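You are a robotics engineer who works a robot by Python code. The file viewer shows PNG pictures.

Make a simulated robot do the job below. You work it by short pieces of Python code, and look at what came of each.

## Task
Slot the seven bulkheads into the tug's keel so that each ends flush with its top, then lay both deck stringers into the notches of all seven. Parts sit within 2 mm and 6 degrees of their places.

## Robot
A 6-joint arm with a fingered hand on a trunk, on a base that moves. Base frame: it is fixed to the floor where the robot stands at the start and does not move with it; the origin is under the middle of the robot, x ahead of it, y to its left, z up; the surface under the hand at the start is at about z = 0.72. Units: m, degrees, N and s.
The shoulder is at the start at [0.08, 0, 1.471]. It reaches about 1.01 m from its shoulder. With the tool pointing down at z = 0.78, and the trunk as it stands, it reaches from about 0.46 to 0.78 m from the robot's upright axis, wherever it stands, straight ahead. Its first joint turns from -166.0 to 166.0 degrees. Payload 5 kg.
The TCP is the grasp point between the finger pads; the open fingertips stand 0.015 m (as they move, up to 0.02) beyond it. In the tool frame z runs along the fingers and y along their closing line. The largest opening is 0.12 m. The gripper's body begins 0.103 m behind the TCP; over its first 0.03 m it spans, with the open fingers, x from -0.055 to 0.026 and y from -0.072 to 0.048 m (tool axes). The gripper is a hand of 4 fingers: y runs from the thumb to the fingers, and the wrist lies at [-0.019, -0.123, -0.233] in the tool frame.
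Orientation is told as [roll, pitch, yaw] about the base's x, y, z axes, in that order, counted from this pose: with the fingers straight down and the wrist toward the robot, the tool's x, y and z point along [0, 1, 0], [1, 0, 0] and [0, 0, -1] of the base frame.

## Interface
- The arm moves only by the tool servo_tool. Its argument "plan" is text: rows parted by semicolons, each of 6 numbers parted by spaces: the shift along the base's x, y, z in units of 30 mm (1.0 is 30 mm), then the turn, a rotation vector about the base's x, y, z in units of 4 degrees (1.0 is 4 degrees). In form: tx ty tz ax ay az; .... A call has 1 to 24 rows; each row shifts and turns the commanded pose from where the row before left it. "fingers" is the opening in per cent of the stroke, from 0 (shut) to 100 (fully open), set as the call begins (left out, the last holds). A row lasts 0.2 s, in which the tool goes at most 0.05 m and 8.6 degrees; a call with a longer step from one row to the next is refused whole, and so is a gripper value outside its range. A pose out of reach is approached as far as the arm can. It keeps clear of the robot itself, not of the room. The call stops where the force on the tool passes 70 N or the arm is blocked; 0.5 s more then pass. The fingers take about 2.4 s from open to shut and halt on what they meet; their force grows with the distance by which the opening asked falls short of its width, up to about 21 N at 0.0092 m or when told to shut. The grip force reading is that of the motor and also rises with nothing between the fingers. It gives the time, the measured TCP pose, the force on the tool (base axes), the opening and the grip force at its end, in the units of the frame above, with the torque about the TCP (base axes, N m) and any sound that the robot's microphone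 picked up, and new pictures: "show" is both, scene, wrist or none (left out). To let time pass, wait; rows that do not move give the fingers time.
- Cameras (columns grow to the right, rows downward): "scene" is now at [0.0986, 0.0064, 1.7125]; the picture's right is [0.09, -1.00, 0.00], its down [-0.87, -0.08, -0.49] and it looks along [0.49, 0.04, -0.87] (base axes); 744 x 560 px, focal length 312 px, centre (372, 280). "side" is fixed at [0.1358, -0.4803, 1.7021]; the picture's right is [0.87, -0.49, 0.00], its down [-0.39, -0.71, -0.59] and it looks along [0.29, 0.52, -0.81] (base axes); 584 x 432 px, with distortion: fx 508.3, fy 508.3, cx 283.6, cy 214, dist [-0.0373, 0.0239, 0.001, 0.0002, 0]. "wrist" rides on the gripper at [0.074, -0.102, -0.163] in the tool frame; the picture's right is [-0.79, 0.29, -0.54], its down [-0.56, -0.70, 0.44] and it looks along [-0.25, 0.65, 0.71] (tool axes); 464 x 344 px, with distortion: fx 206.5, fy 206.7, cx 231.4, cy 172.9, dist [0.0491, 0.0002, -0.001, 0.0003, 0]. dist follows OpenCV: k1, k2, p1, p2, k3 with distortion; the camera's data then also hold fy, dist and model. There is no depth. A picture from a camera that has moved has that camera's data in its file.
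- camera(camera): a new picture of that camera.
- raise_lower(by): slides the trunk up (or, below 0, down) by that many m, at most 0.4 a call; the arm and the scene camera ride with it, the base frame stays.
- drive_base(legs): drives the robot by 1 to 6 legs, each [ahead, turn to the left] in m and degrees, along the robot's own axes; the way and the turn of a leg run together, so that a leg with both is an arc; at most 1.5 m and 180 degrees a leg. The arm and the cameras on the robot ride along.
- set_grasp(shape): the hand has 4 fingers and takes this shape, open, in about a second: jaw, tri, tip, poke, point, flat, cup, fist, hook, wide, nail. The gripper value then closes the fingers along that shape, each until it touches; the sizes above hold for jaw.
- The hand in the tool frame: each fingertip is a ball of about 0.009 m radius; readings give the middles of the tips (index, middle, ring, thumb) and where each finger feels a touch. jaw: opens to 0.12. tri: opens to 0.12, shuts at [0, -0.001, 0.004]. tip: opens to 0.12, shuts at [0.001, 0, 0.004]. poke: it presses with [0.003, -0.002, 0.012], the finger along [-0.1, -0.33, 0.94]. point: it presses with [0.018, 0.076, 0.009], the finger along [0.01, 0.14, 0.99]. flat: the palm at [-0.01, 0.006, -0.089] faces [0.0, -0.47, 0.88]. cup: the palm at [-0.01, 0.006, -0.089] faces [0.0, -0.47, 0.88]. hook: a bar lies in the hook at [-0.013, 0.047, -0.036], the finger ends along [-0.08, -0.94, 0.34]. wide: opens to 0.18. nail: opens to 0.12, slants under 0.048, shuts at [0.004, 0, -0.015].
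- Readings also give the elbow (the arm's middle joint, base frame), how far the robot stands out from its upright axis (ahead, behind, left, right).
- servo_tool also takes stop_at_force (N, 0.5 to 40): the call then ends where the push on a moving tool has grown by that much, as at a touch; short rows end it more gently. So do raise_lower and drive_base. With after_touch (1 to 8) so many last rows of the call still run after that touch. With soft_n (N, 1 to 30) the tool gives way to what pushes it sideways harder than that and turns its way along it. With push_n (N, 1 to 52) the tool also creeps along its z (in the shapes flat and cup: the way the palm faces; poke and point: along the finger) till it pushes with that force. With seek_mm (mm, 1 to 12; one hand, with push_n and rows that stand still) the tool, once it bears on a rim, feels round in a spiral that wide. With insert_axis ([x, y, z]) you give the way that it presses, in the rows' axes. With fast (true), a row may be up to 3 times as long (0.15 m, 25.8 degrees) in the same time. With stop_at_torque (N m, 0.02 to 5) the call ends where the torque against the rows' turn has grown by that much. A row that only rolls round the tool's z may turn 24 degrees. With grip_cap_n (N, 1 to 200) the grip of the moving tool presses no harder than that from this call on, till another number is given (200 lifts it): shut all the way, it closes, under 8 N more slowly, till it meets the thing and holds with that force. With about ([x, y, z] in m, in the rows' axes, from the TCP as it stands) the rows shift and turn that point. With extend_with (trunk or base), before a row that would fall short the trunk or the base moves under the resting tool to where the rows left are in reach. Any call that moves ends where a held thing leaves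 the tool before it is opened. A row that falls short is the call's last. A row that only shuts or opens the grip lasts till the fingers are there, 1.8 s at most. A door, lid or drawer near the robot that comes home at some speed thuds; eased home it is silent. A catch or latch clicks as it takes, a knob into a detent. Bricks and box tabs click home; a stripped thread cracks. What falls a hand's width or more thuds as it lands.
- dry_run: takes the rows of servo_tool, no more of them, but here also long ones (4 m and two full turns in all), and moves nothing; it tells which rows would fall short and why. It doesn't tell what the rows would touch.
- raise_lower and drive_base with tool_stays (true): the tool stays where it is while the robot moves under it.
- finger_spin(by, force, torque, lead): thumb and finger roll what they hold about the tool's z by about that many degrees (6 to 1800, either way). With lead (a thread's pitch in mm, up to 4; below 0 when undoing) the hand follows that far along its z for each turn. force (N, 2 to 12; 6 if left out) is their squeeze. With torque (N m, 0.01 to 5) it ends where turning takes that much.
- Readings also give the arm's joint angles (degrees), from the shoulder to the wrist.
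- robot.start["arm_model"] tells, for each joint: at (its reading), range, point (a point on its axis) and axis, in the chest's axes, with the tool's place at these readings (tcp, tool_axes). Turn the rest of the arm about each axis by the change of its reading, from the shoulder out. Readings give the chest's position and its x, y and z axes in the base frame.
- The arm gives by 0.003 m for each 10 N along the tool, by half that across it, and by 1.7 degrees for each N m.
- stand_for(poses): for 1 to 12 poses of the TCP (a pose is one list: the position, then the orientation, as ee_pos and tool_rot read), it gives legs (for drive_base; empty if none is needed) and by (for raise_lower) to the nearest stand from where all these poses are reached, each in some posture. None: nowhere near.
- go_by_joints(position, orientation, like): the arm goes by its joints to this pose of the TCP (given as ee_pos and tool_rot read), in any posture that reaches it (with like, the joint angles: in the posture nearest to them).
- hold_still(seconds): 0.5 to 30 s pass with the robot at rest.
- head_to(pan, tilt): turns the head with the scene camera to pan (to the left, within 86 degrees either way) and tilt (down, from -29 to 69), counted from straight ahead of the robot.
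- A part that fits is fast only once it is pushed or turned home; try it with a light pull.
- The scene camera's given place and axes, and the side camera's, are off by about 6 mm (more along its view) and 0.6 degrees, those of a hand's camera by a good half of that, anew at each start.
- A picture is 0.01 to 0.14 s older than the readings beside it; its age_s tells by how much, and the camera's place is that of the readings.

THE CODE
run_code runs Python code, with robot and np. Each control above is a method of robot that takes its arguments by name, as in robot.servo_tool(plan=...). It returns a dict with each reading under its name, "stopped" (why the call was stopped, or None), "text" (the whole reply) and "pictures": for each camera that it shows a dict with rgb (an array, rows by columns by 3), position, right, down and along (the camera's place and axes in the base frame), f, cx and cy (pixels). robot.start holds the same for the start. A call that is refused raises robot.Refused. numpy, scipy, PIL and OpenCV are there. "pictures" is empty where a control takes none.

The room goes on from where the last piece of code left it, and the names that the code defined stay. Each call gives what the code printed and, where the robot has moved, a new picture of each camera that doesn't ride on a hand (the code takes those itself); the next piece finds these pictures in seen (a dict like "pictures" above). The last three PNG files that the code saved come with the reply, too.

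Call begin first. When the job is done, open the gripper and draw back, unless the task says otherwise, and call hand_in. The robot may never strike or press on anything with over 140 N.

Request:
begin()

```text
The code runs in /workdir/runs/start0.
clock: 0.0
ee_pos: [0.4911, 0.337, 1.0009]
tool_rot: [0.0, -0.1, 0.0]
force: [-0.5, 0.2, 0.8]
moment: [0.02, -0.04, 0.01]
grip_width: 0.1194
gripper_force: 0.1
shape: jaw
fingertips: [[0.0083, 0.0677, 0.0034], [-0.0143, 0.0696, 0.005], [-0.0358, 0.0691, -0.0004], [-0.0001, -0.0692, 0.0023]]
joint angles: [-47.8, 12.1, 0.0, 111.1, -26.6, -95.6, 38.5]
elbow: [0.1629, 0.0933, 1.0821]
trunk travel left (down, up): [-0.75, 0.09]
robot x, y, heading: [0.0033, -0.0007, -0.0]
stands out: [0.583, 0.296, 0.428, 0.338]
chest position: [-0.0005, 0.0008, 1.4724]
chest axes: [[1.0, 0.0, -0.0001], [0.0, 1.0, -0.0001], [0.0001, 0.0001, 1.0]]
head pan, tilt: [5.2, 60.6]
at 0 s; pictures: scene, side
```

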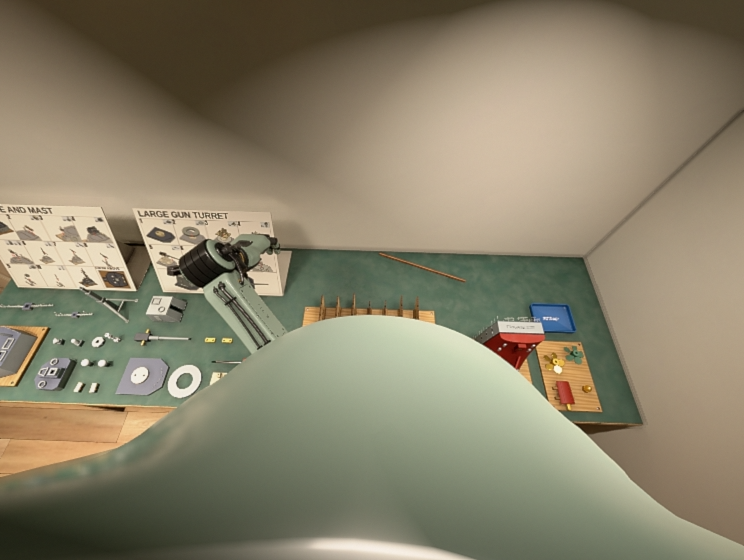

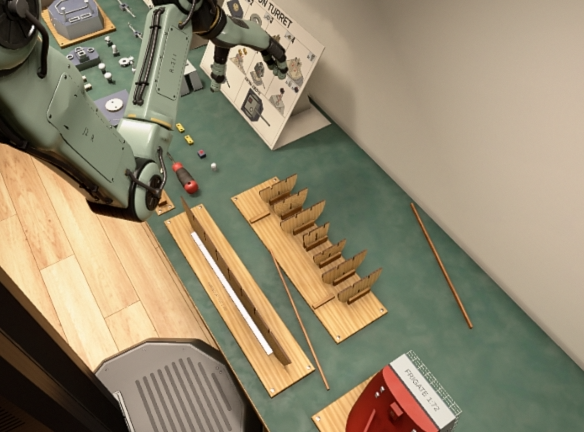

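```python
import os, json
from PIL import Image
print(robot.start.keys())
for k,v in robot.start.items():
    if k not in('pictures',): print(k, v)
for k,p in robot.start['pictures'].items():
    print(k,{a:b for a,b in p.items() if a!='rgb'})
print(os.getcwd(), os.listdir('.'))
p=robot.start['pictures']['side']['rgb']
Image.fromarray(p).crop((140,150,490,420)).resize((1400,1080),Image.BICUBIC).save('a.png')
```

```text
dict_keys(['stopped', 'text', 'clock', 'ee_pos', 'tool_rot', 'force', 'moment', 'grip_width', 'gripper_force', 'shape', 'fingertips', 'joint angles', 'elbow', 'trunk travel left (down, up)', 'robot x, y, heading', 'stands out', 'chest position', 'chest axes', 'head pan, tilt', 'pictures', 'arm_model'])
stopped None
text clock: 0.0
ee_pos: [0.4911, 0.337, 1.0009]
tool_rot: [0.0, -0.1, 0.0]
force: [-0.5, 0.2, 0.8]
moment: [0.02, -0.04, 0.01]
grip_width: 0.1194
gripper_force: 0.1
shape: jaw
fingertips: [[0.0083, 0.0677, 0.0034], [-0.0143, 0.0696, 0.005], [-0.0358, 0.0691, -0.0004], [-0.0001, -0.0692, 0.0023]]
joint angles: [-47.8, 12.1, 0.0, 111.1, -26.6, -95.6, 38.5]
elbow: [0.1629, 0.0933, 1.0821]
trunk travel left (down, up): [-0.75, 0.09]
robot x, y, heading: [0.0033, -0.0007, -0.0]
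stands out: [0.583, 0.296, 0.428, 0.338]
chest position: [-0.0005, 0.0008, 1.4724]
chest axes: [[1.0, 0.0, -0.0001], [0.0, 1.0, -0.0001], [0.0001, 0.0001, 1.0]]
head pan, tilt: [5.2, 60.6]
clock 0.0
ee_pos [0.4911, 0.337, 1.0009]
tool_rot [0.0, -0.1, 0.0]
force [-0.5, 0.2, 0.8]
moment [0.02, -0.04, 0.01]
grip_width 0.1194
gripper_force 0.1
shape jaw
fingertips [[0.0083, 0.0677, 0.0034], [-0.0143, 0.0696, 0.005], [-0.0358, 0.0691, -0.0004], [-0.0001, -0.0692, 0.0023]]
joint angles [-47.8, 12.1, 0.0, 111.1, -26.6, -95.6, 38.5]
elbow [0.1629, 0.0933, 1.0821]
trunk travel left (down, up) [-0.75, 0.09]
robot x, y, heading [0.0033, -0.0007, -0.0]
stands out [0.583, 0.296, 0.428, 0.338]
chest position [-0.0005, 0.0008, 1.4724]
chest axes [[1.0, 0.0, -0.0001], [0.0, 1.0, -0.0001], [0.0001, 0.0001, 1.0]]
head pan, tilt [5.2, 60.6]
arm_model {'at': [-47.77, 12.08, 0.0, 111.06, -26.59, -95.62, 38.54], 'range': [[-164.0, 164.0], [-66.0, 124.0], [0.0, 0.0], [2.0, 147.0], [-164.0, 164.0], [-115.0, 115.0], [-172.0, 172.0]], 'point': [[0.0799, -0.0002, 0.1051], [0.0799, -0.0001, 0.0001], [0.0971, 0.0188, -0.1194], [0.1626, 0.091, -0.3899], [0.238, 0.1741, -0.3629], [0.3681, 0.3174, -0.2365], [0.4102, 0.3174, -0.2924]], 'axis': [[0.0001, 0.0001, -1.0], [0.7405, -0.6721, 0.0], [0.0, 0.0, 0.0], [0.7405, -0.6721, 0.0], [0.5627, 0.62, 0.5467], [0.4978, -0.7822, 0.3747], [0.6017, 0.0003, -0.7987]], 'slides': [False, False, False, False, False, False, False], 'tcp': [0.491, 0.3369, -0.4695], 'tool_axes': [[-0.0001, 1.0, 0.0003], [1.0, 0.0001, -0.0001], [-0.0001, 0.0003, -1.0]]}
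scene {'position': array([0.0986, 0.0064, 1.7125]), 'right': array([ 9.080e-02, -9.959e-01,  1.000e-04]), 'down': array([-0.868 , -0.0792, -0.4903]), 'along': array([ 0.4883,  0.0444, -0.8716]), 'f': 312.1, 'cx': 372.0, 'cy': 280.0, 'age_s': 0.017}
wrist {'position': array([0.3905, 0.4113, 1.164 ]), 'right': array([ 0.2876, -0.7901,  0.5413]), 'down': array([-0.7015, -0.5585, -0.4426]), 'along': array([ 0.6521, -0.2525, -0.7149]), 'f': 206.5, 'cx': 231.4, 'cy': 172.9, 'fy': 206.7, 'dist': array([ 0.0491,  0.0002, -0.001 ,  0.0003,  0.    ]), 'model': 'radial', 'age_s': 0.042}
side {'position': array([ 0.1358, -0.4803,  1.7021]), 'right': array([ 0.8744, -0.4852,  0.    ]), 'down': array([-0.3916, -0.7056, -0.5906]), 'along': array([ 0.2865,  0.5164, -0.807 ]), 'f': 508.3, 'cx': 283.6, 'cy': 214.0, 'fy': 508.3, 'dist': array([-0.0373,  0.0239,  0.001 ,  0.0002,  0.    ]), 'model': 'radial', 'age_s': 0.017}
/workdir/runs/start0 ['now.json', '.link', '.new', '.mark', '.shown', 'printed.txt', 'pics']
at 0 s; pictures: a.png
```

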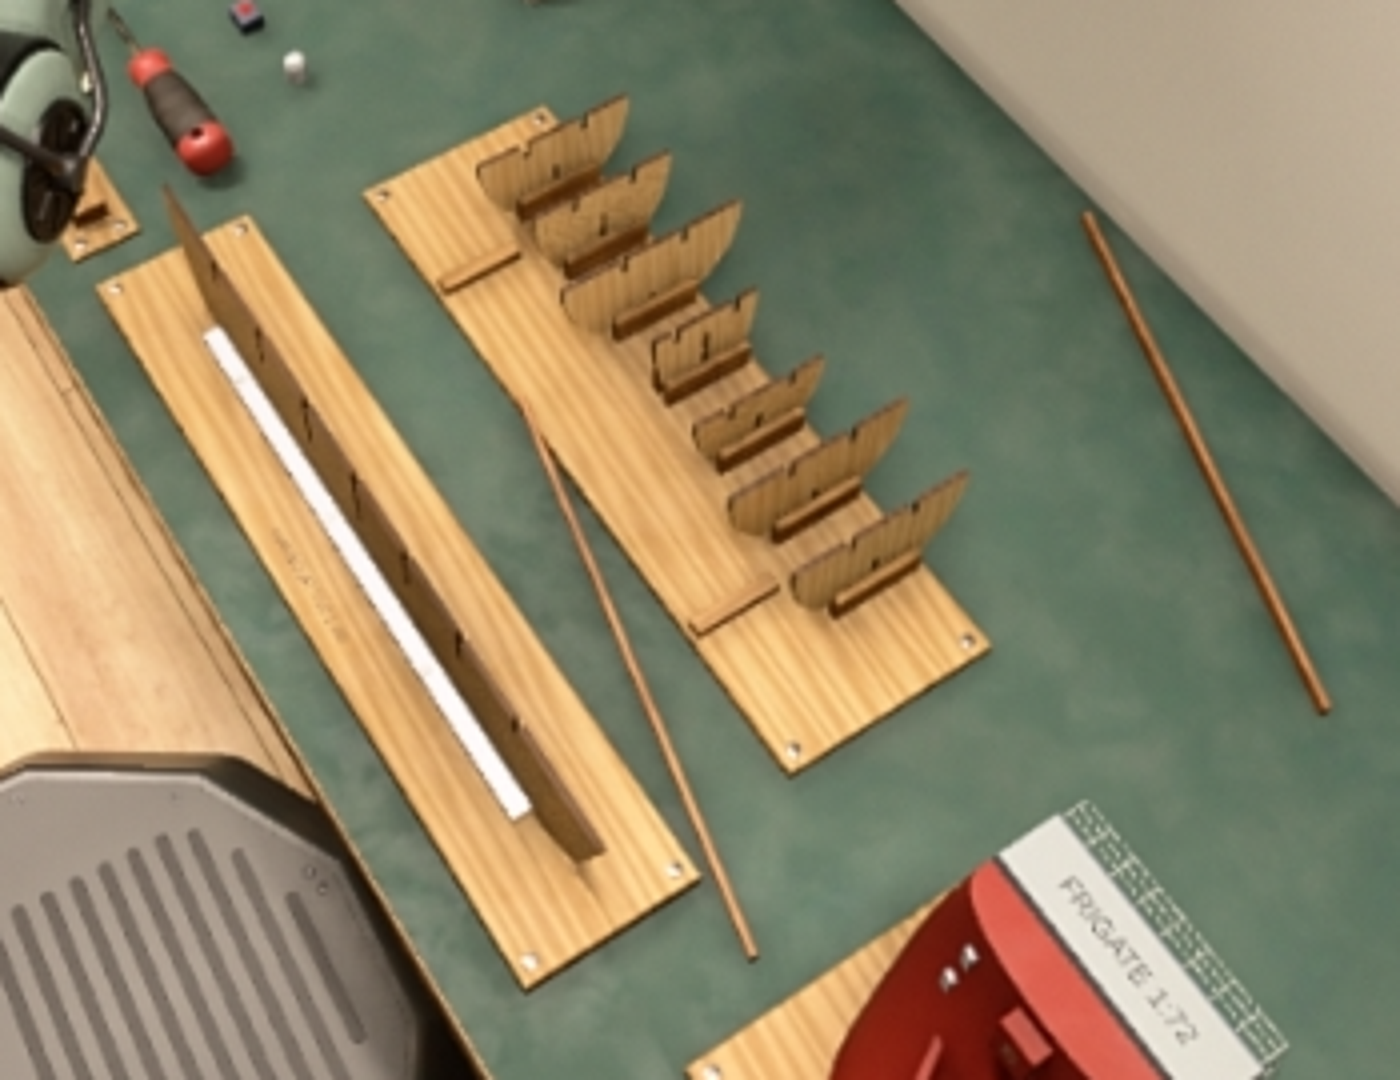

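```python
import cv2, time
from scipy.spatial.transform import Rotation as Rot
np.set_printoptions(precision=4,suppress=True,linewidth=160)
def camK(p):
    return np.array([[p['f'],0,p['cx']],[0,p.get('fy',p['f']),p['cy']],[0,0,1.]]), np.array(p.get('dist',np.zeros(5)),float)
def camR(p):
    R=np.array([p['right'],p['down'],p['along']],float)
    u,s,vt=np.linalg.svd(R); return u@vt
def ray(p,uv):
    K,d=camK(p)
    n=cv2.undistortPoints(np.array(uv,float).reshape(-1,1,2),K,d).reshape(-1,2)
    r=np.c_[n,np.ones(len(n))]@camR(p)
    return r/np.linalg.norm(r,axis=1)[:,None]
def onz(p,uv,z):
    r=ray(p,uv); o=np.array(p['position'])
    t=(z-o[2])/r[:,2]
    return o+r*t[:,None]
def onplane(p,uv,P0,n):
    r=ray(p,uv); o=np.array(p['position']); n=np.array(n,float)
    t=((np.array(P0)-o)@n)/(r@n)
    return o+r*t[:,None]
def proj(p,X):
    K,d=camK(p); X=np.array(X,float).reshape(-1,3)
    c=(X-np.array(p['position']))@camR(p).T
    return cv2.projectPoints(c,np.zeros(3),np.zeros(3),K,d)[0].reshape(-1,2)
def tri(obs):
    A=np.zeros((3,3));b=np.zeros(3)
    for p,uv in obs:
        r=ray(p,uv)[0];M=np.eye(3)-np.outer(r,r);A+=M;b+=M@np.array(p['position'])
    X=np.linalg.solve(A,b)
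    return X,[np.round(proj(p,X)[0]-np.array(uv),1) for p,uv in obs]
def save(p,name,box=None,s=3):
    im=Image.fromarray(p['rgb'] if isinstance(p,dict) else p)
    if box: im=im.crop(box)
    im.resize((int(im.width*s),int(im.height*s)),Image.BICUBIC).save(name)
S0=robot.start['pictures']['side']; C0=robot.start['pictures']['scene']
def c4(u,v): return (140+u/4-0.5,150+v/4-0.5)
for n,uv,z in [('keelboard',[(98,287),(247,215),(698,878),(527,988)],0.728),('rack',[(363,190),(545,106),(990,647),(792,772)],0.728),('str1',[(525,405),(752,955)],0.723),('str2',[(1088,215),(1325,710)],0.723),('keel',[(166,187),(590,858)],0.79),
   ('bulk',[(478,167),(626,97),(562,290),(741,202),(793,575),(968,472)],0.78)]:
    print(n);print(onz(S0,[c4(*q) for q in uv],z))
print(tri([(S0,c4(1088,215)),(C0,(379,254))]))
print(tri([(S0,c4(1325,710)),(C0,(465,281))]))
save(robot.start['pictures']['wrist'],'w.png',s=2)
save(C0,'c.png',box=(280,230,560,380),s=5)
```

```text
keelboard
[[ 0.2251  0.2613  0.728 ]
 [ 0.3234  0.2677  0.728 ]
 [ 0.3521 -0.2124  0.728 ]
 [ 0.2544 -0.2185  0.728 ]]
rack
[[ 0.3929  0.251   0.728 ]
 [ 0.5218  0.2561  0.728 ]
 [ 0.5484 -0.1815  0.728 ]
 [ 0.4212 -0.1889  0.728 ]]
str1
[[ 0.4079  0.0701  0.723 ]
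 [ 0.3564 -0.2557  0.723 ]]
str2
[[ 0.7709  0.0238  0.723 ]
 [ 0.6809 -0.2935  0.723 ]]
keel
[[ 0.279   0.2612  0.79  ]
 [ 0.2999 -0.1974  0.79  ]]
bulk
[[ 0.445   0.1948  0.78  ]
 [ 0.5469  0.1995  0.78  ]
 [ 0.4455  0.0944  0.78  ]
 [ 0.5651  0.0988  0.78  ]
 [ 0.4626 -0.1167  0.78  ]
 [ 0.5749 -0.1106  0.78  ]]
(array([0.7932, 0.0418, 0.6878]), [array([-0.1,  0.1]), array([ 0. , -0.1])])
(array([ 0.6964, -0.2881,  0.6947]), [array([-0.1,  0.1]), array([ 0. , -0.1])])
at 0 s; pictures: w.png, c.png
```

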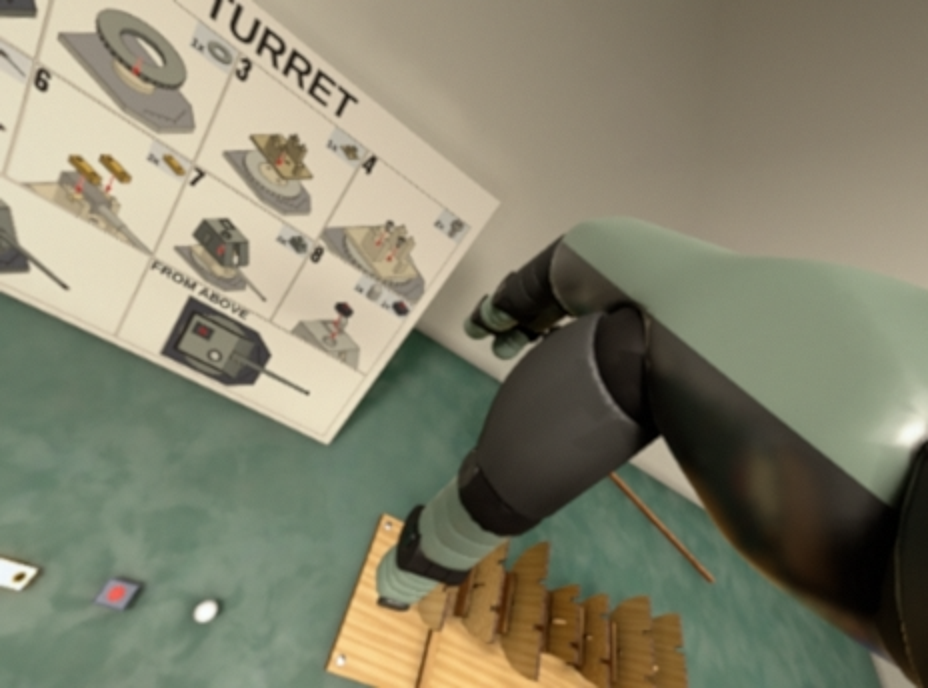

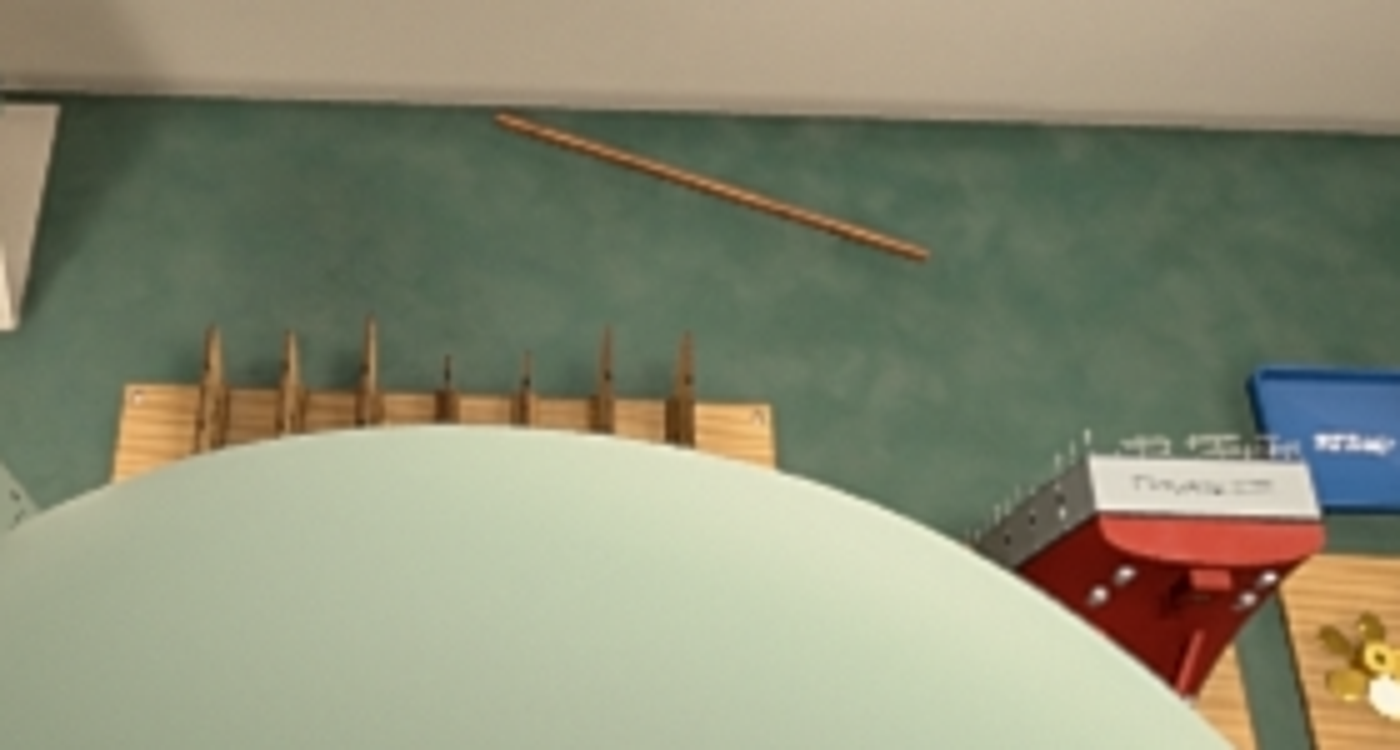

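```python
for yaw in (-87,93,3):
    poses=[[0.28,0.2,0.79,0,0,yaw],[0.30,-0.14,0.79,0,0,yaw],[0.5,0.2,0.78,0,0,yaw],[0.52,-0.12,0.78,0,0,yaw],[0.5,0.2,0.88,0,0,yaw],[0.28,0.2,0.9,0,0,yaw],[0.30,-0.14,0.9,0,0,yaw],[0.52,-0.12,0.88,0,0,yaw]]
    try:
        r=robot.stand_for(poses=poses); print(yaw,r['text'])
    except Exception as e: print(e)
```

```text
-87 legs: None
by: None
93 legs: None
by: None
3 legs: []
by: 0.0
at 0 s; pictures: scene, side
```

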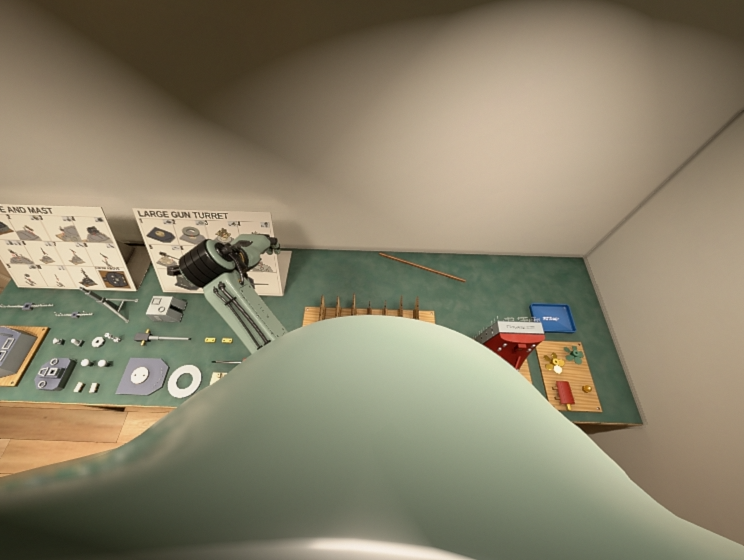

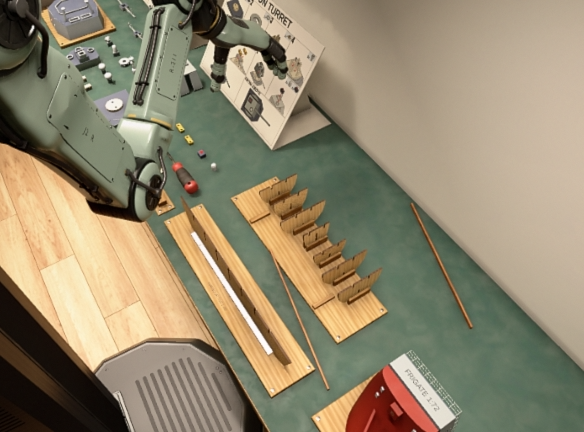

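```python
from scipy.optimize import least_squares
AM=robot.start['arm_model']
q0=np.array(AM['at']); RNG=np.array(AM['range']); PT=np.array(AM['point']); AX=np.array(AM['axis'])
RT0=np.array([[0,1,0],[1,0,0],[0,0,-1.]]).T
def Rtool(rpy): return Rot.from_euler('xyz',rpy,degrees=True).as_matrix()@RT0
def rpy_of(R): return Rot.from_matrix(R@RT0.T).as_euler('xyz',degrees=True)
IDX=[0,1,3,4,5,6]
def rod(a,t):
    a=a/np.linalg.norm(a);K=np.array([[0,-a[2],a[1]],[a[2],0,-a[0]],[-a[1],a[0],0]]);return np.eye(3)+np.sin(t)*K+(1-np.cos(t))*K@K
def fk(q,allp=False):
    R=np.eye(3);t=np.zeros(3);pts=[]
    for i in IDX:
        pts.append(R@PT[i]+t)
        Ri=rod(AX[i],np.radians(q[i]-q0[i])); ti=PT[i]-Ri@PT[i]
        t=R@ti+t;R=R@Ri
    p=R@np.array(AM['tcp'])+t; Rt=R@np.array(AM['tool_axes']).T
    return (p,Rt,pts) if allp else (p,Rt)
def ik(p,R,qi,base=(0,0,0),cz=1.4724):
    Rb=rod(np.array([0,0,1.]),np.radians(base[2]))
    pc=Rb.T@(np.array(p)-np.array([base[0],base[1],cz])); Rc=Rb.T@R
    def f(x):
        q=np.zeros(7);q[IDX]=x;pp,RR=fk(q)
        return np.r_[(pp-pc)*10,Rot.from_matrix(RR@Rc.T).as_rotvec()]
    s=least_squares(f,np.clip(np.array(qi,float)[IDX],RNG[IDX,0]+.01,RNG[IDX,1]-.01),bounds=(RNG[IDX,0],RNG[IDX,1]),max_nfev=60)
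    q=np.zeros(7);q[IDX]=s.x
    return q,np.linalg.norm(s.fun)
rng=np.random.default_rng(0)
def iks(p,R,n=12,**k):
    out=[]
    for i in range(n):
        qi=q0 if i==0 else rng.uniform(RNG[:,0],RNG[:,1]+1e-6)*np.array([.4,.6,1,1,1,1,1])
        q,e=ik(p,R,qi,**k)
        if e<2e-3 and not any(np.abs(q-o).max()<2 for o in out): out.append(q)
    return out
t=time.time()
for yaw in (-87,93,3):
  for P in [[0.28,0.2,0.79],[0.30,-0.14,0.79],[0.5,0.2,0.78],[0.52,-0.12,0.78]]:
    print(yaw,P,[np.round(q) for q in iks(P,Rtool([0,0,yaw]),n=8)])
print(time.time()-t)
print(fk(q0,True))
```

```text
-87 [0.28, 0.2, 0.79] []
-87 [0.3, -0.14, 0.79] [array([  5., -26.,   0., 111., -37., -81.,  86.]), array([  5., -26.,   0., 111., 143.,  81., -94.])]
-87 [0.5, 0.2, 0.78] [array([ -39.,   21.,    0.,   60.,  -30., -103.,  125.]), array([-39.,  21.,   0.,  60., 150., 103., -55.])]
-87 [0.52, -0.12, 0.78] [array([ -0.,   5.,   0.,  81., -37., -86.,  90.]), array([ -0.,   5.,   0.,  81., 143.,  86., -90.])]
93 [0.28, 0.2, 0.79] [array([-19., -19.,   0., 107.,  36., -78., -78.]), array([ -19.,  -19.,    0.,  107., -144.,   78.,  102.])]
93 [0.3, -0.14, 0.79] []
93 [0.5, 0.2, 0.78] [array([-10.,  11.,   0.,  74.,  37., -82., -87.]), array([ -10.,   11.,    0.,   74., -143.,   82.,   93.])]
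93 [0.52, -0.12, 0.78] [array([  27.,   24.,    0.,   56.,   32.,  -99., -121.]), array([  27.,   24.,    0.,   56., -148.,   99.,   59.])]
3 [0.28, 0.2, 0.79] [array([-66., -26.,   0., 111., -35., -70.,  71.])]
3 [0.3, -0.14, 0.79] [array([ 59., -26.,   0., 111.,  35., -70., -70.]), array([  59.,  -26.,    0.,  111., -145.,   70.,  110.])]
3 [0.5, 0.2, 0.78] [array([-30.,  -4.,   0.,  92., -20., -56.,  34.]), array([ -30.,   -4.,    0.,   92.,  161.,   56., -146.])]
3 [0.52, -0.12, 0.78] [array([ 25.,  -4.,   0.,  92.,  20., -56., -34.]), array([  25.,   -4.,    0.,   92., -160.,   56.,  146.])]
8.01265263557434
(array([ 0.491 ,  0.3369, -0.4695]), array([[-0.0001,  1.    , -0.0001],
       [ 1.    ,  0.0001,  0.0003],
       [ 0.0003, -0.0001, -1.    ]]), [array([ 0.0799, -0.0002,  0.1051]), array([ 0.0799, -0.0001,  0.0001]), array([ 0.1626,  0.091 , -0.3899]), array([ 0.238 ,  0.1741, -0.3629]), array([ 0.3681,  0.3174, -0.2365]), array([ 0.4102,  0.3174, -0.2924])])
at 0 s; pictures: none, as the robot has not moved
```

```python
def margin(q): 
    m=np.minimum(q-RNG[:,0],RNG[:,1]-q)[IDX]; return m.min()
PS=[[0.275,0.2,0.79],[0.30,-0.14,0.79],[0.5,0.2,0.78],[0.52,-0.12,0.78],[0.5,0.2,0.87],[0.275,0.2,0.88],[0.30,-0.14,0.88],[0.52,-0.12,0.87]]
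t=time.time()
for yaw,qi,ys in ((-87,[0,5,0,81,-37,-86,90],(0,0.1,0.2,0.3)),):
  for cz in (1.4724,1.55,1.37):
    for bx in (0,-0.1,-0.2):
      row=[]
      for by in ys:
        ms=[]
        for P in PS:
            q,e=ik(P,Rtool([0,0,yaw]),qi,base=(bx,by,0),cz=cz)
            ms.append(margin(q) if e<2e-3 else -1)
        row.append(round(min(ms)))
      print(yaw,cz,bx,row)
print(time.time()-t)
```

```text
-87 1.4724 0 [-1, -1, -1, 15]
-87 1.4724 -0.1 [-1, -1, 1, 10]
-87 1.4724 -0.2 [-1, -1, -1, -1]
-87 1.55 0 [-1, -1, 8, 25]
-87 1.55 -0.1 [-1, -1, -1, -1]
-87 1.55 -0.2 [-1, -1, -1, -1]
-87 1.37 0 [-1, -1, -1, 1]
-87 1.37 -0.1 [-1, -1, -1, -1]
-87 1.37 -0.2 [-1, -1, -1, -1]
14.180985927581787
at 0 s; pictures: none, as the robot has not moved
```

```python
LAST=robot.start
PICS={}
def upd(r):
    global LAST
    if 'ee_pos' in r: LAST=r
    return r
def brief(r=None):
    r=r or LAST
    print('t',r.get('clock'),'p',r['ee_pos'],'rpy',r['tool_rot'],'F',r['force'],'M',r['moment'],'w',r['grip_width'],'gf',r['gripper_force'],'stop',r['stopped'],'q',r['joint angles'])
    for l in r['text'].split('\n'):
        k=l.split(':')[0]
        if k not in ('clock','ee_pos','tool_rot','force','moment','grip_width','gripper_force','shape','fingertips','joint angles','elbow','trunk travel left (down, up)','robot x, y, heading','stands out','chest position','chest axes','head pan, tilt'): print('   >',l)
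def cur(): return np.array(LAST['ee_pos'],float),Rtool(LAST['tool_rot'])
def rows2plan(rows): return '; '.join(' '.join('%.5f'%v for v in np.r_[np.array(r[:3])/0.03,np.array(r[3:])/4]) for r in rows)
def mkrows(p,R,step=0.03,rstep=6,frm=None):
    p0,R0=frm or cur()
    d=np.array(p,float)-p0; rv=np.degrees(Rot.from_matrix(R@R0.T).as_rotvec())
    n=int(max(1,np.ceil(np.linalg.norm(d)/step),np.ceil(np.linalg.norm(rv)/rstep)))
    return [np.r_[d,rv]/n]*n
def asR(o):
    if o is None: return cur()[1]
    o=np.array(o,float); return Rtool(o) if o.shape==(3,) else o
def servo(rows,**k): return upd(robot.servo_tool(plan=rows2plan(rows),**k))
def dry(p,o=None):
    rows=mkrows(p,asR(o),0.05,8)
    if len(rows)>24: rows=[np.sum(rows,axis=0)/24]*24
    return robot.dry_run(plan=rows2plan(rows))['text']
def goto(p,o=None,step=0.03,rstep=6,**k):
    rows=mkrows(p,asR(o),step,rstep)
    while rows:
        r=servo(rows[:24],**k); rows=rows[24:]
        if r['stopped']: print('STOPPED',r['stopped']); break
    return r
def shot(name,cam='wrist'):
    r=robot.camera(camera=cam); p=r['pictures'][cam]; p['tcp']=cur(); p['rd']={k:v for k,v in LAST.items() if k not in('pictures','text')}; PICS[name]=p; return p
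print(dry([0.42,0.15,0.95],[0,0,-45]))
print(dry([0.33,0.05,0.92],[0,0,0]))
print(dry([0.27,0.05,0.90],[0,0,0]))
r=robot.camera(camera='wrist'); print(r['text'])
```

```text
every row is in reach
fingertips at the last pose, as now bent (base frame): [[0.473, 0.107, 0.946], [0.459, 0.091, 0.945], [0.443, 0.076, 0.95], [0.371, 0.199, 0.948]]
would fall short: row 5, 6, 7 (row 5: the arm would meet the robot's body; short by 0.039 m and 0.0 degrees; no clear posture reaches the last pose from here; it does with the base -0.2 m ahead and 0.0 to the left; it does with the tool turned by [0.0, 30.0, 0.0] degrees about the base axes; with extend_with the robot looks for a place from which the rows are in reach)
fingertips at the last pose, as now bent (base frame): [[0.398, 0.058, 0.916], [0.399, 0.036, 0.915], [0.399, 0.014, 0.92], [0.261, 0.05, 0.918]]
would fall short: row 5, 6, 7, 8 (row 5: the arm would meet the robot's body; short by 0.034 m and 0.0 degrees; no clear posture reaches the last pose from here; it does with the base 0.1 m ahead and 0.0 to the left; it does with the tool turned by [11.0, -11.0, 0.0] degrees about the base axes; with extend_with the robot looks for a place from which the rows are in reach)
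fingertips at the last pose, as now bent (base frame): [[0.338, 0.058, 0.896], [0.339, 0.036, 0.895], [0.339, 0.014, 0.9], [0.201, 0.05, 0.899]]
taken
at 0 s; pictures: scene, side
```

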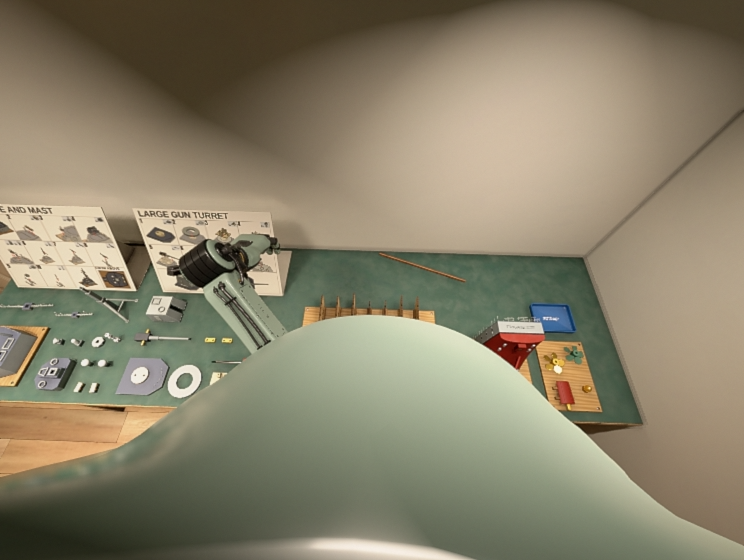

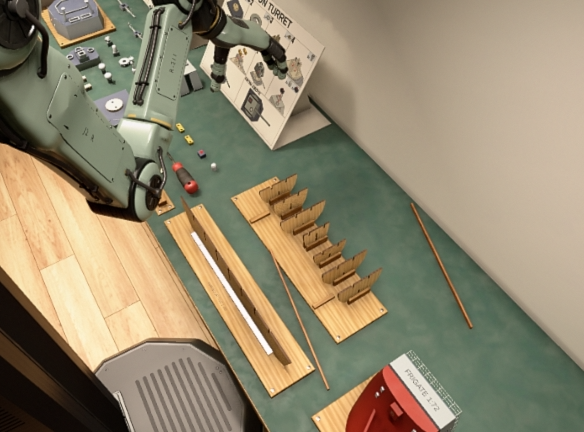

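```python
r=upd(robot.head_to(pan=86,tilt=50)); save(r['pictures']['scene'],'l.png',s=1)
r=upd(robot.head_to(pan=-86,tilt=50)); save(r['pictures']['scene'],'r.png',s=1)
r=upd(robot.head_to(pan=0,tilt=55)); brief()
```

```text
t 6.9 p [0.4911, 0.337, 1.0009] rpy [0.0, -0.1, 0.0] F [-0.2, -0.2, -0.4] M [-0.01, 0.0, -0.02] w 0.1194 gf 0.1 stop None q [-47.8, 12.1, 0.0, 111.1, -26.6, -95.6, 38.5]
at 7 s; pictures: scene, side, l.png, r.png
```

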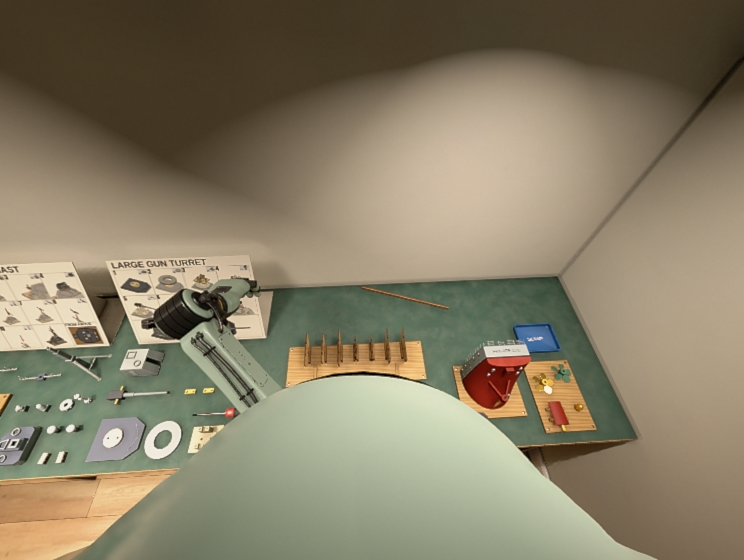

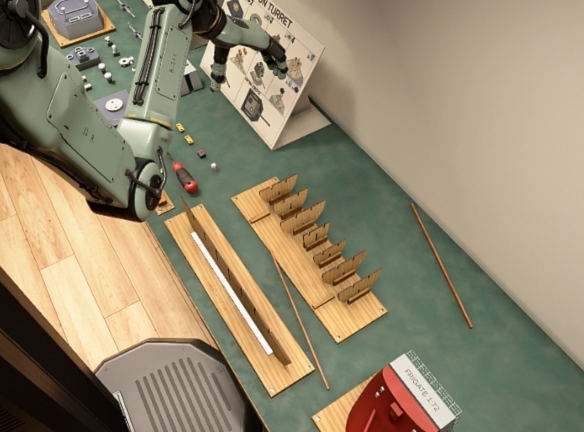

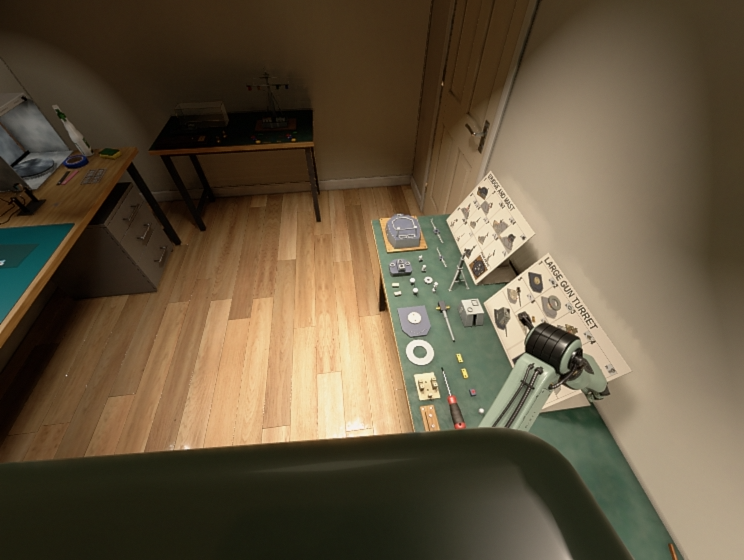

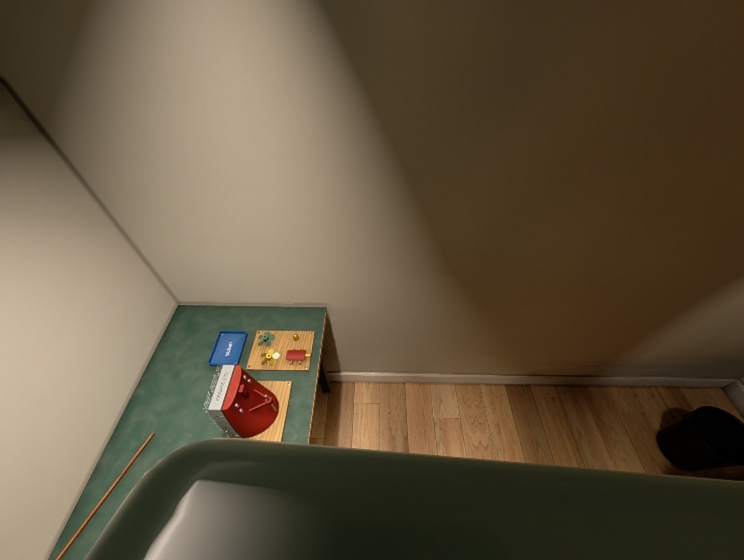

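```python
r=upd(robot.drive_base(legs=[[-0.22,0]])); brief(); print(r['robot x, y, heading'],r['chest position'])
r=upd(robot.set_grasp(shape='tip')); brief(); print(r['fingertips'])
print(dry([0.29,0.2,0.92],[0,0,0]))
p=shot('w0'); save(p,'w.png',s=2.5)
p=shot('c1','scene'); save(p,'c.png',box=(260,220,480,400),s=6)
```

```text
t 8.8 p [0.2794, 0.3368, 0.9996] rpy [0.0, 0.0, -0.1] F [1.1, -0.2, -0.1] M [0.03, 0.04, 0.03] w 0.1197 gf 0.0 stop None q [-47.8, 12.1, 0.0, 111.1, -26.6, -95.6, 38.6]
[-0.2155, 0.0006, -0.2] [-0.2116, -0.0011, 1.4701]
t 9.7 p [0.277, 0.3361, 1.0018] rpy [0.0, -0.1, -0.1] F [-0.9, -0.1, 0.8] M [0.02, 0.01, -0.02] w 0.1134 gf 0.0 stop None q [-47.8, 12.1, 0.0, 111.1, -26.6, -95.6, 38.6]
[[0.0014, 0.0679, 0.0031], [-0.0107, -0.0044, -0.0547], [-0.0331, -0.0096, -0.0602], [-0.0001, -0.0706, 0.0014]]
every row is in reach
fingertips at the last pose, as now bent (base frame): [[0.358, 0.201, 0.916], [0.287, 0.189, 0.975], [0.282, 0.167, 0.984], [0.22, 0.2, 0.917]]
at 12 s; pictures: scene, side, w.png, c.png
```

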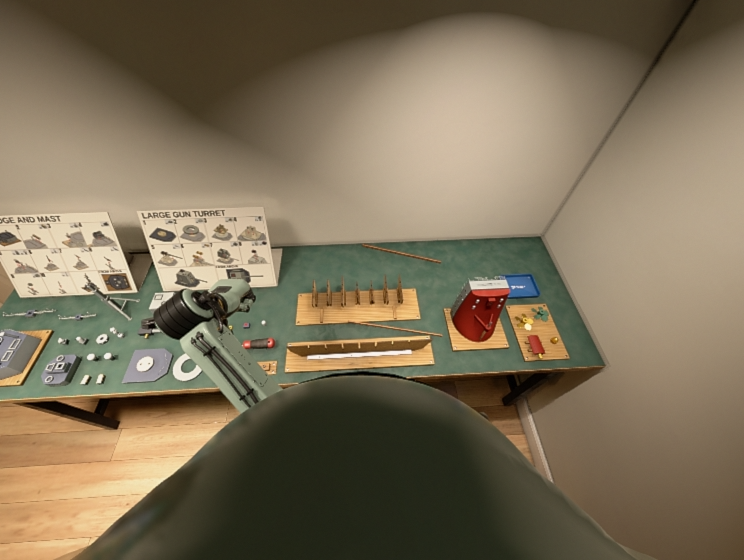

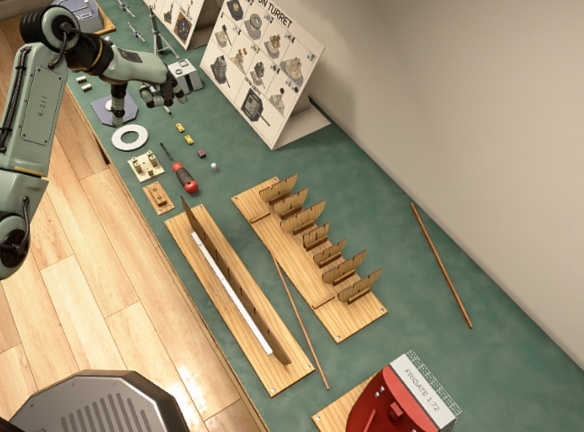

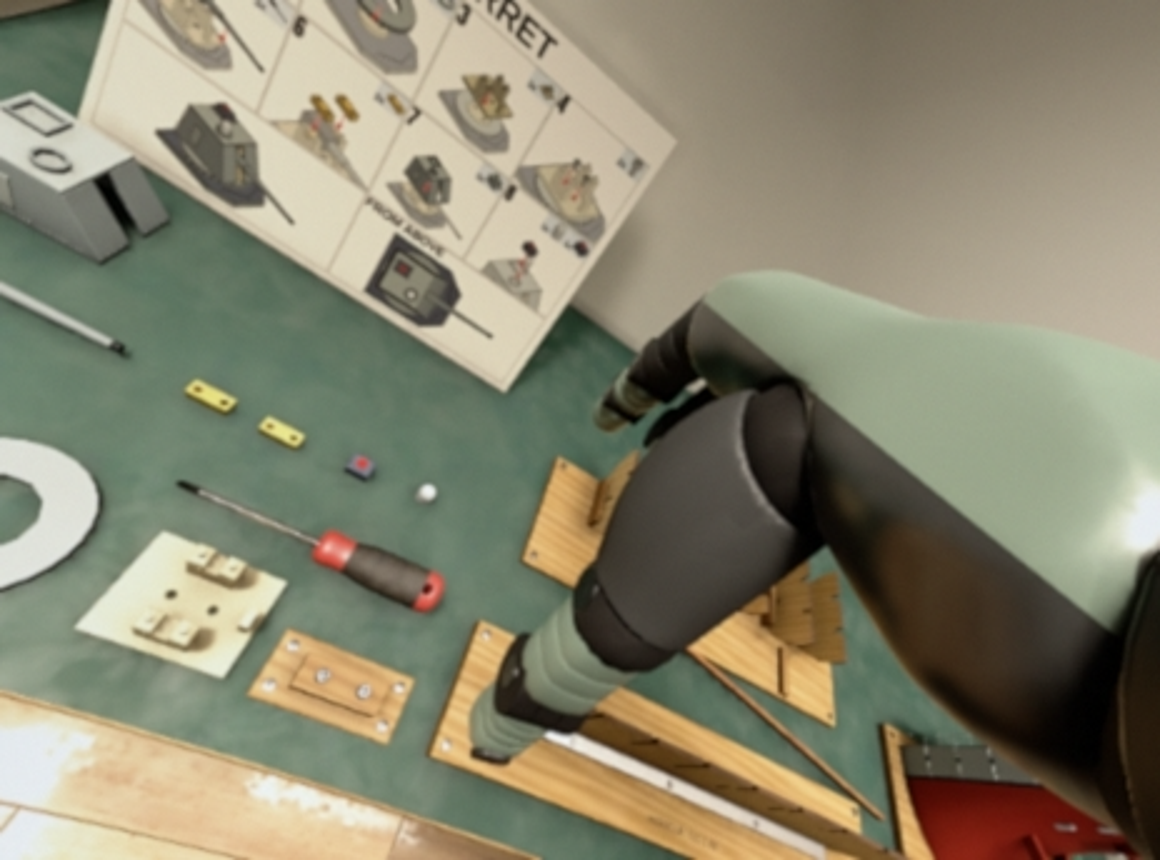

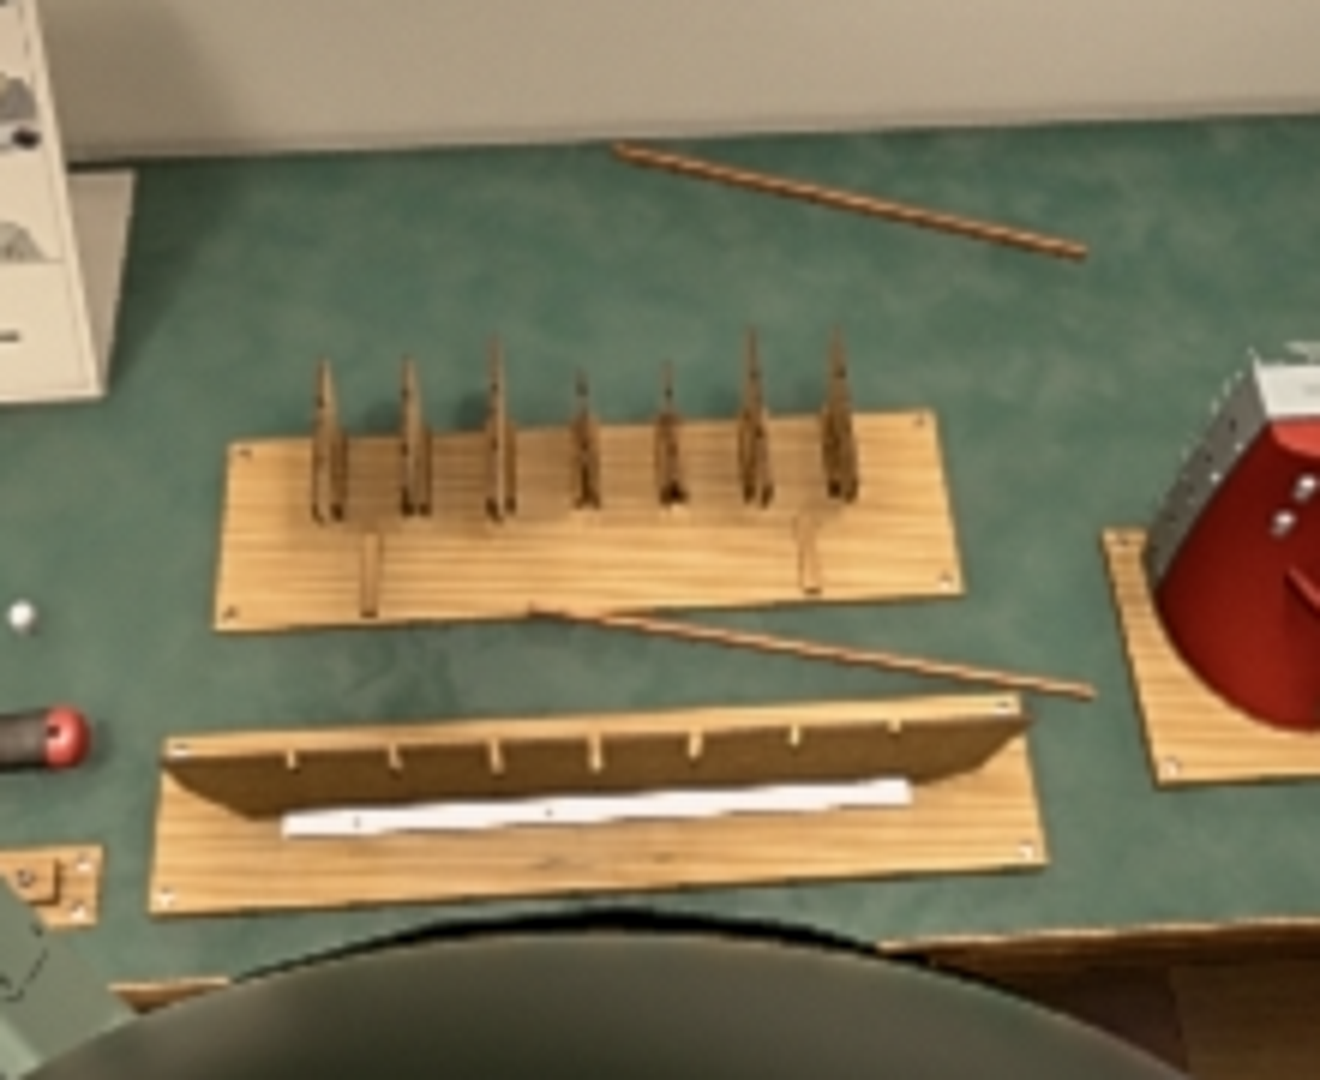

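```python
LOG=[]
CMD=[np.array([0.2782,0.3365,1.0007]),Rtool([0,0,-0.1])]
def servo(rows,**k):
    r=upd(robot.servo_tool(plan=rows2plan(rows),**k))
    for x in rows:
        CMD[0]=CMD[0]+np.array(x[:3]); CMD[1]=Rot.from_rotvec(np.radians(x[3:])).as_matrix()@CMD[1]
    LOG.append((CMD[0].copy(),CMD[1].copy(),{a:b for a,b in r.items() if a not in('pictures',)}))
    return r
def goto(p,o=None,step=0.03,rstep=6,hold=2,**k):
    R=CMD[1] if o is None else asR(o)
    rows=mkrows(p,R,step,rstep,frm=CMD)+[np.zeros(6)]*hold
    while rows:
        r=servo(rows[:24],**k); rows=rows[24:]
        if r['stopped']: print('STOPPED',r['stopped']); break
    return r
def err():
    p,R=cur(); q=LAST['joint angles']; pf,Rf=fk(q)
    print('cmd',CMD[0],'read-cmd mm',np.round((p-CMD[0])*1000,1),'deg',np.round(np.degrees(Rot.from_matrix(R@CMD[1].T).as_rotvec()),2),'fk-cmd',np.round((pf-CMD[0])*1000,1),'chest',LAST['chest position'])
def shot(name,cam='wrist'):
    r=robot.camera(camera=cam); p=r['pictures'][cam]; p['tcp']=cur(); p['cmd']=(CMD[0].copy(),CMD[1].copy()); p['rd']={k:v for k,v in LAST.items() if k not in('pictures','text')}; PICS[name]=p; return p
goto([0.29,0.12,0.88],[0,0,0],fingers=0); brief(); err()
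robot.hold_still(seconds=1)
p=shot('k1'); save(p,'w.png',s=2.5)
for i in range(4):
    goto(CMD[0]+[0,-0.01,0]); err()
p=shot('k2'); save(p,'w2.png',s=2.5)
```

```text
t 16.3 p [0.2876, 0.1206, 0.8816] rpy [0.0, -0.1, -0.1] F [0.9, -0.6, 0.3] M [-0.04, 0.01, 0.0] w 0.0437 gf 0.1 stop None q [-18.7, -8.5, 0.0, 113.7, -11.8, -70.1, 19.2]
   > mean force: [0.24, -0.52, 0.22]
   > joints allow a turn about the tool's z of: [80.0, -120.0]
cmd [0.29 0.12 0.88] read-cmd mm [-2.4  0.6  1.6] deg [-0.  -0.1 -0.1] fk-cmd [  212.3     0.9 -1469.6] chest [-0.2142, 0.0007, 1.4709]
cmd [0.29 0.11 0.88] read-cmd mm [-0.5 -0.4  1.3] deg [-0.  -0.1 -0.1] fk-cmd [  212.9     0.8 -1469.9] chest [-0.2142, 0.0008, 1.4709]
cmd [0.29 0.1  0.88] read-cmd mm [-0.1 -0.  -0.3] deg [-0.  -0.1 -0.1] fk-cmd [  212.5     0.5 -1470.5] chest [-0.2142, 0.0009, 1.4709]
cmd [0.29 0.09 0.88] read-cmd mm [-0.1  0.2  0.2] deg [-0.  -0.1 -0.1] fk-cmd [  213.3     0.9 -1470. ] chest [-0.2142, 0.0008, 1.4709]
cmd [0.29 0.08 0.88] read-cmd mm [-1.3 -0.1  1.2] deg [-0.  -0.1 -0.1] fk-cmd [  213.2     0.5 -1470. ] chest [-0.2142, 0.0008, 1.4709]
at 23 s; pictures: scene, side, w.png, w2.png
```

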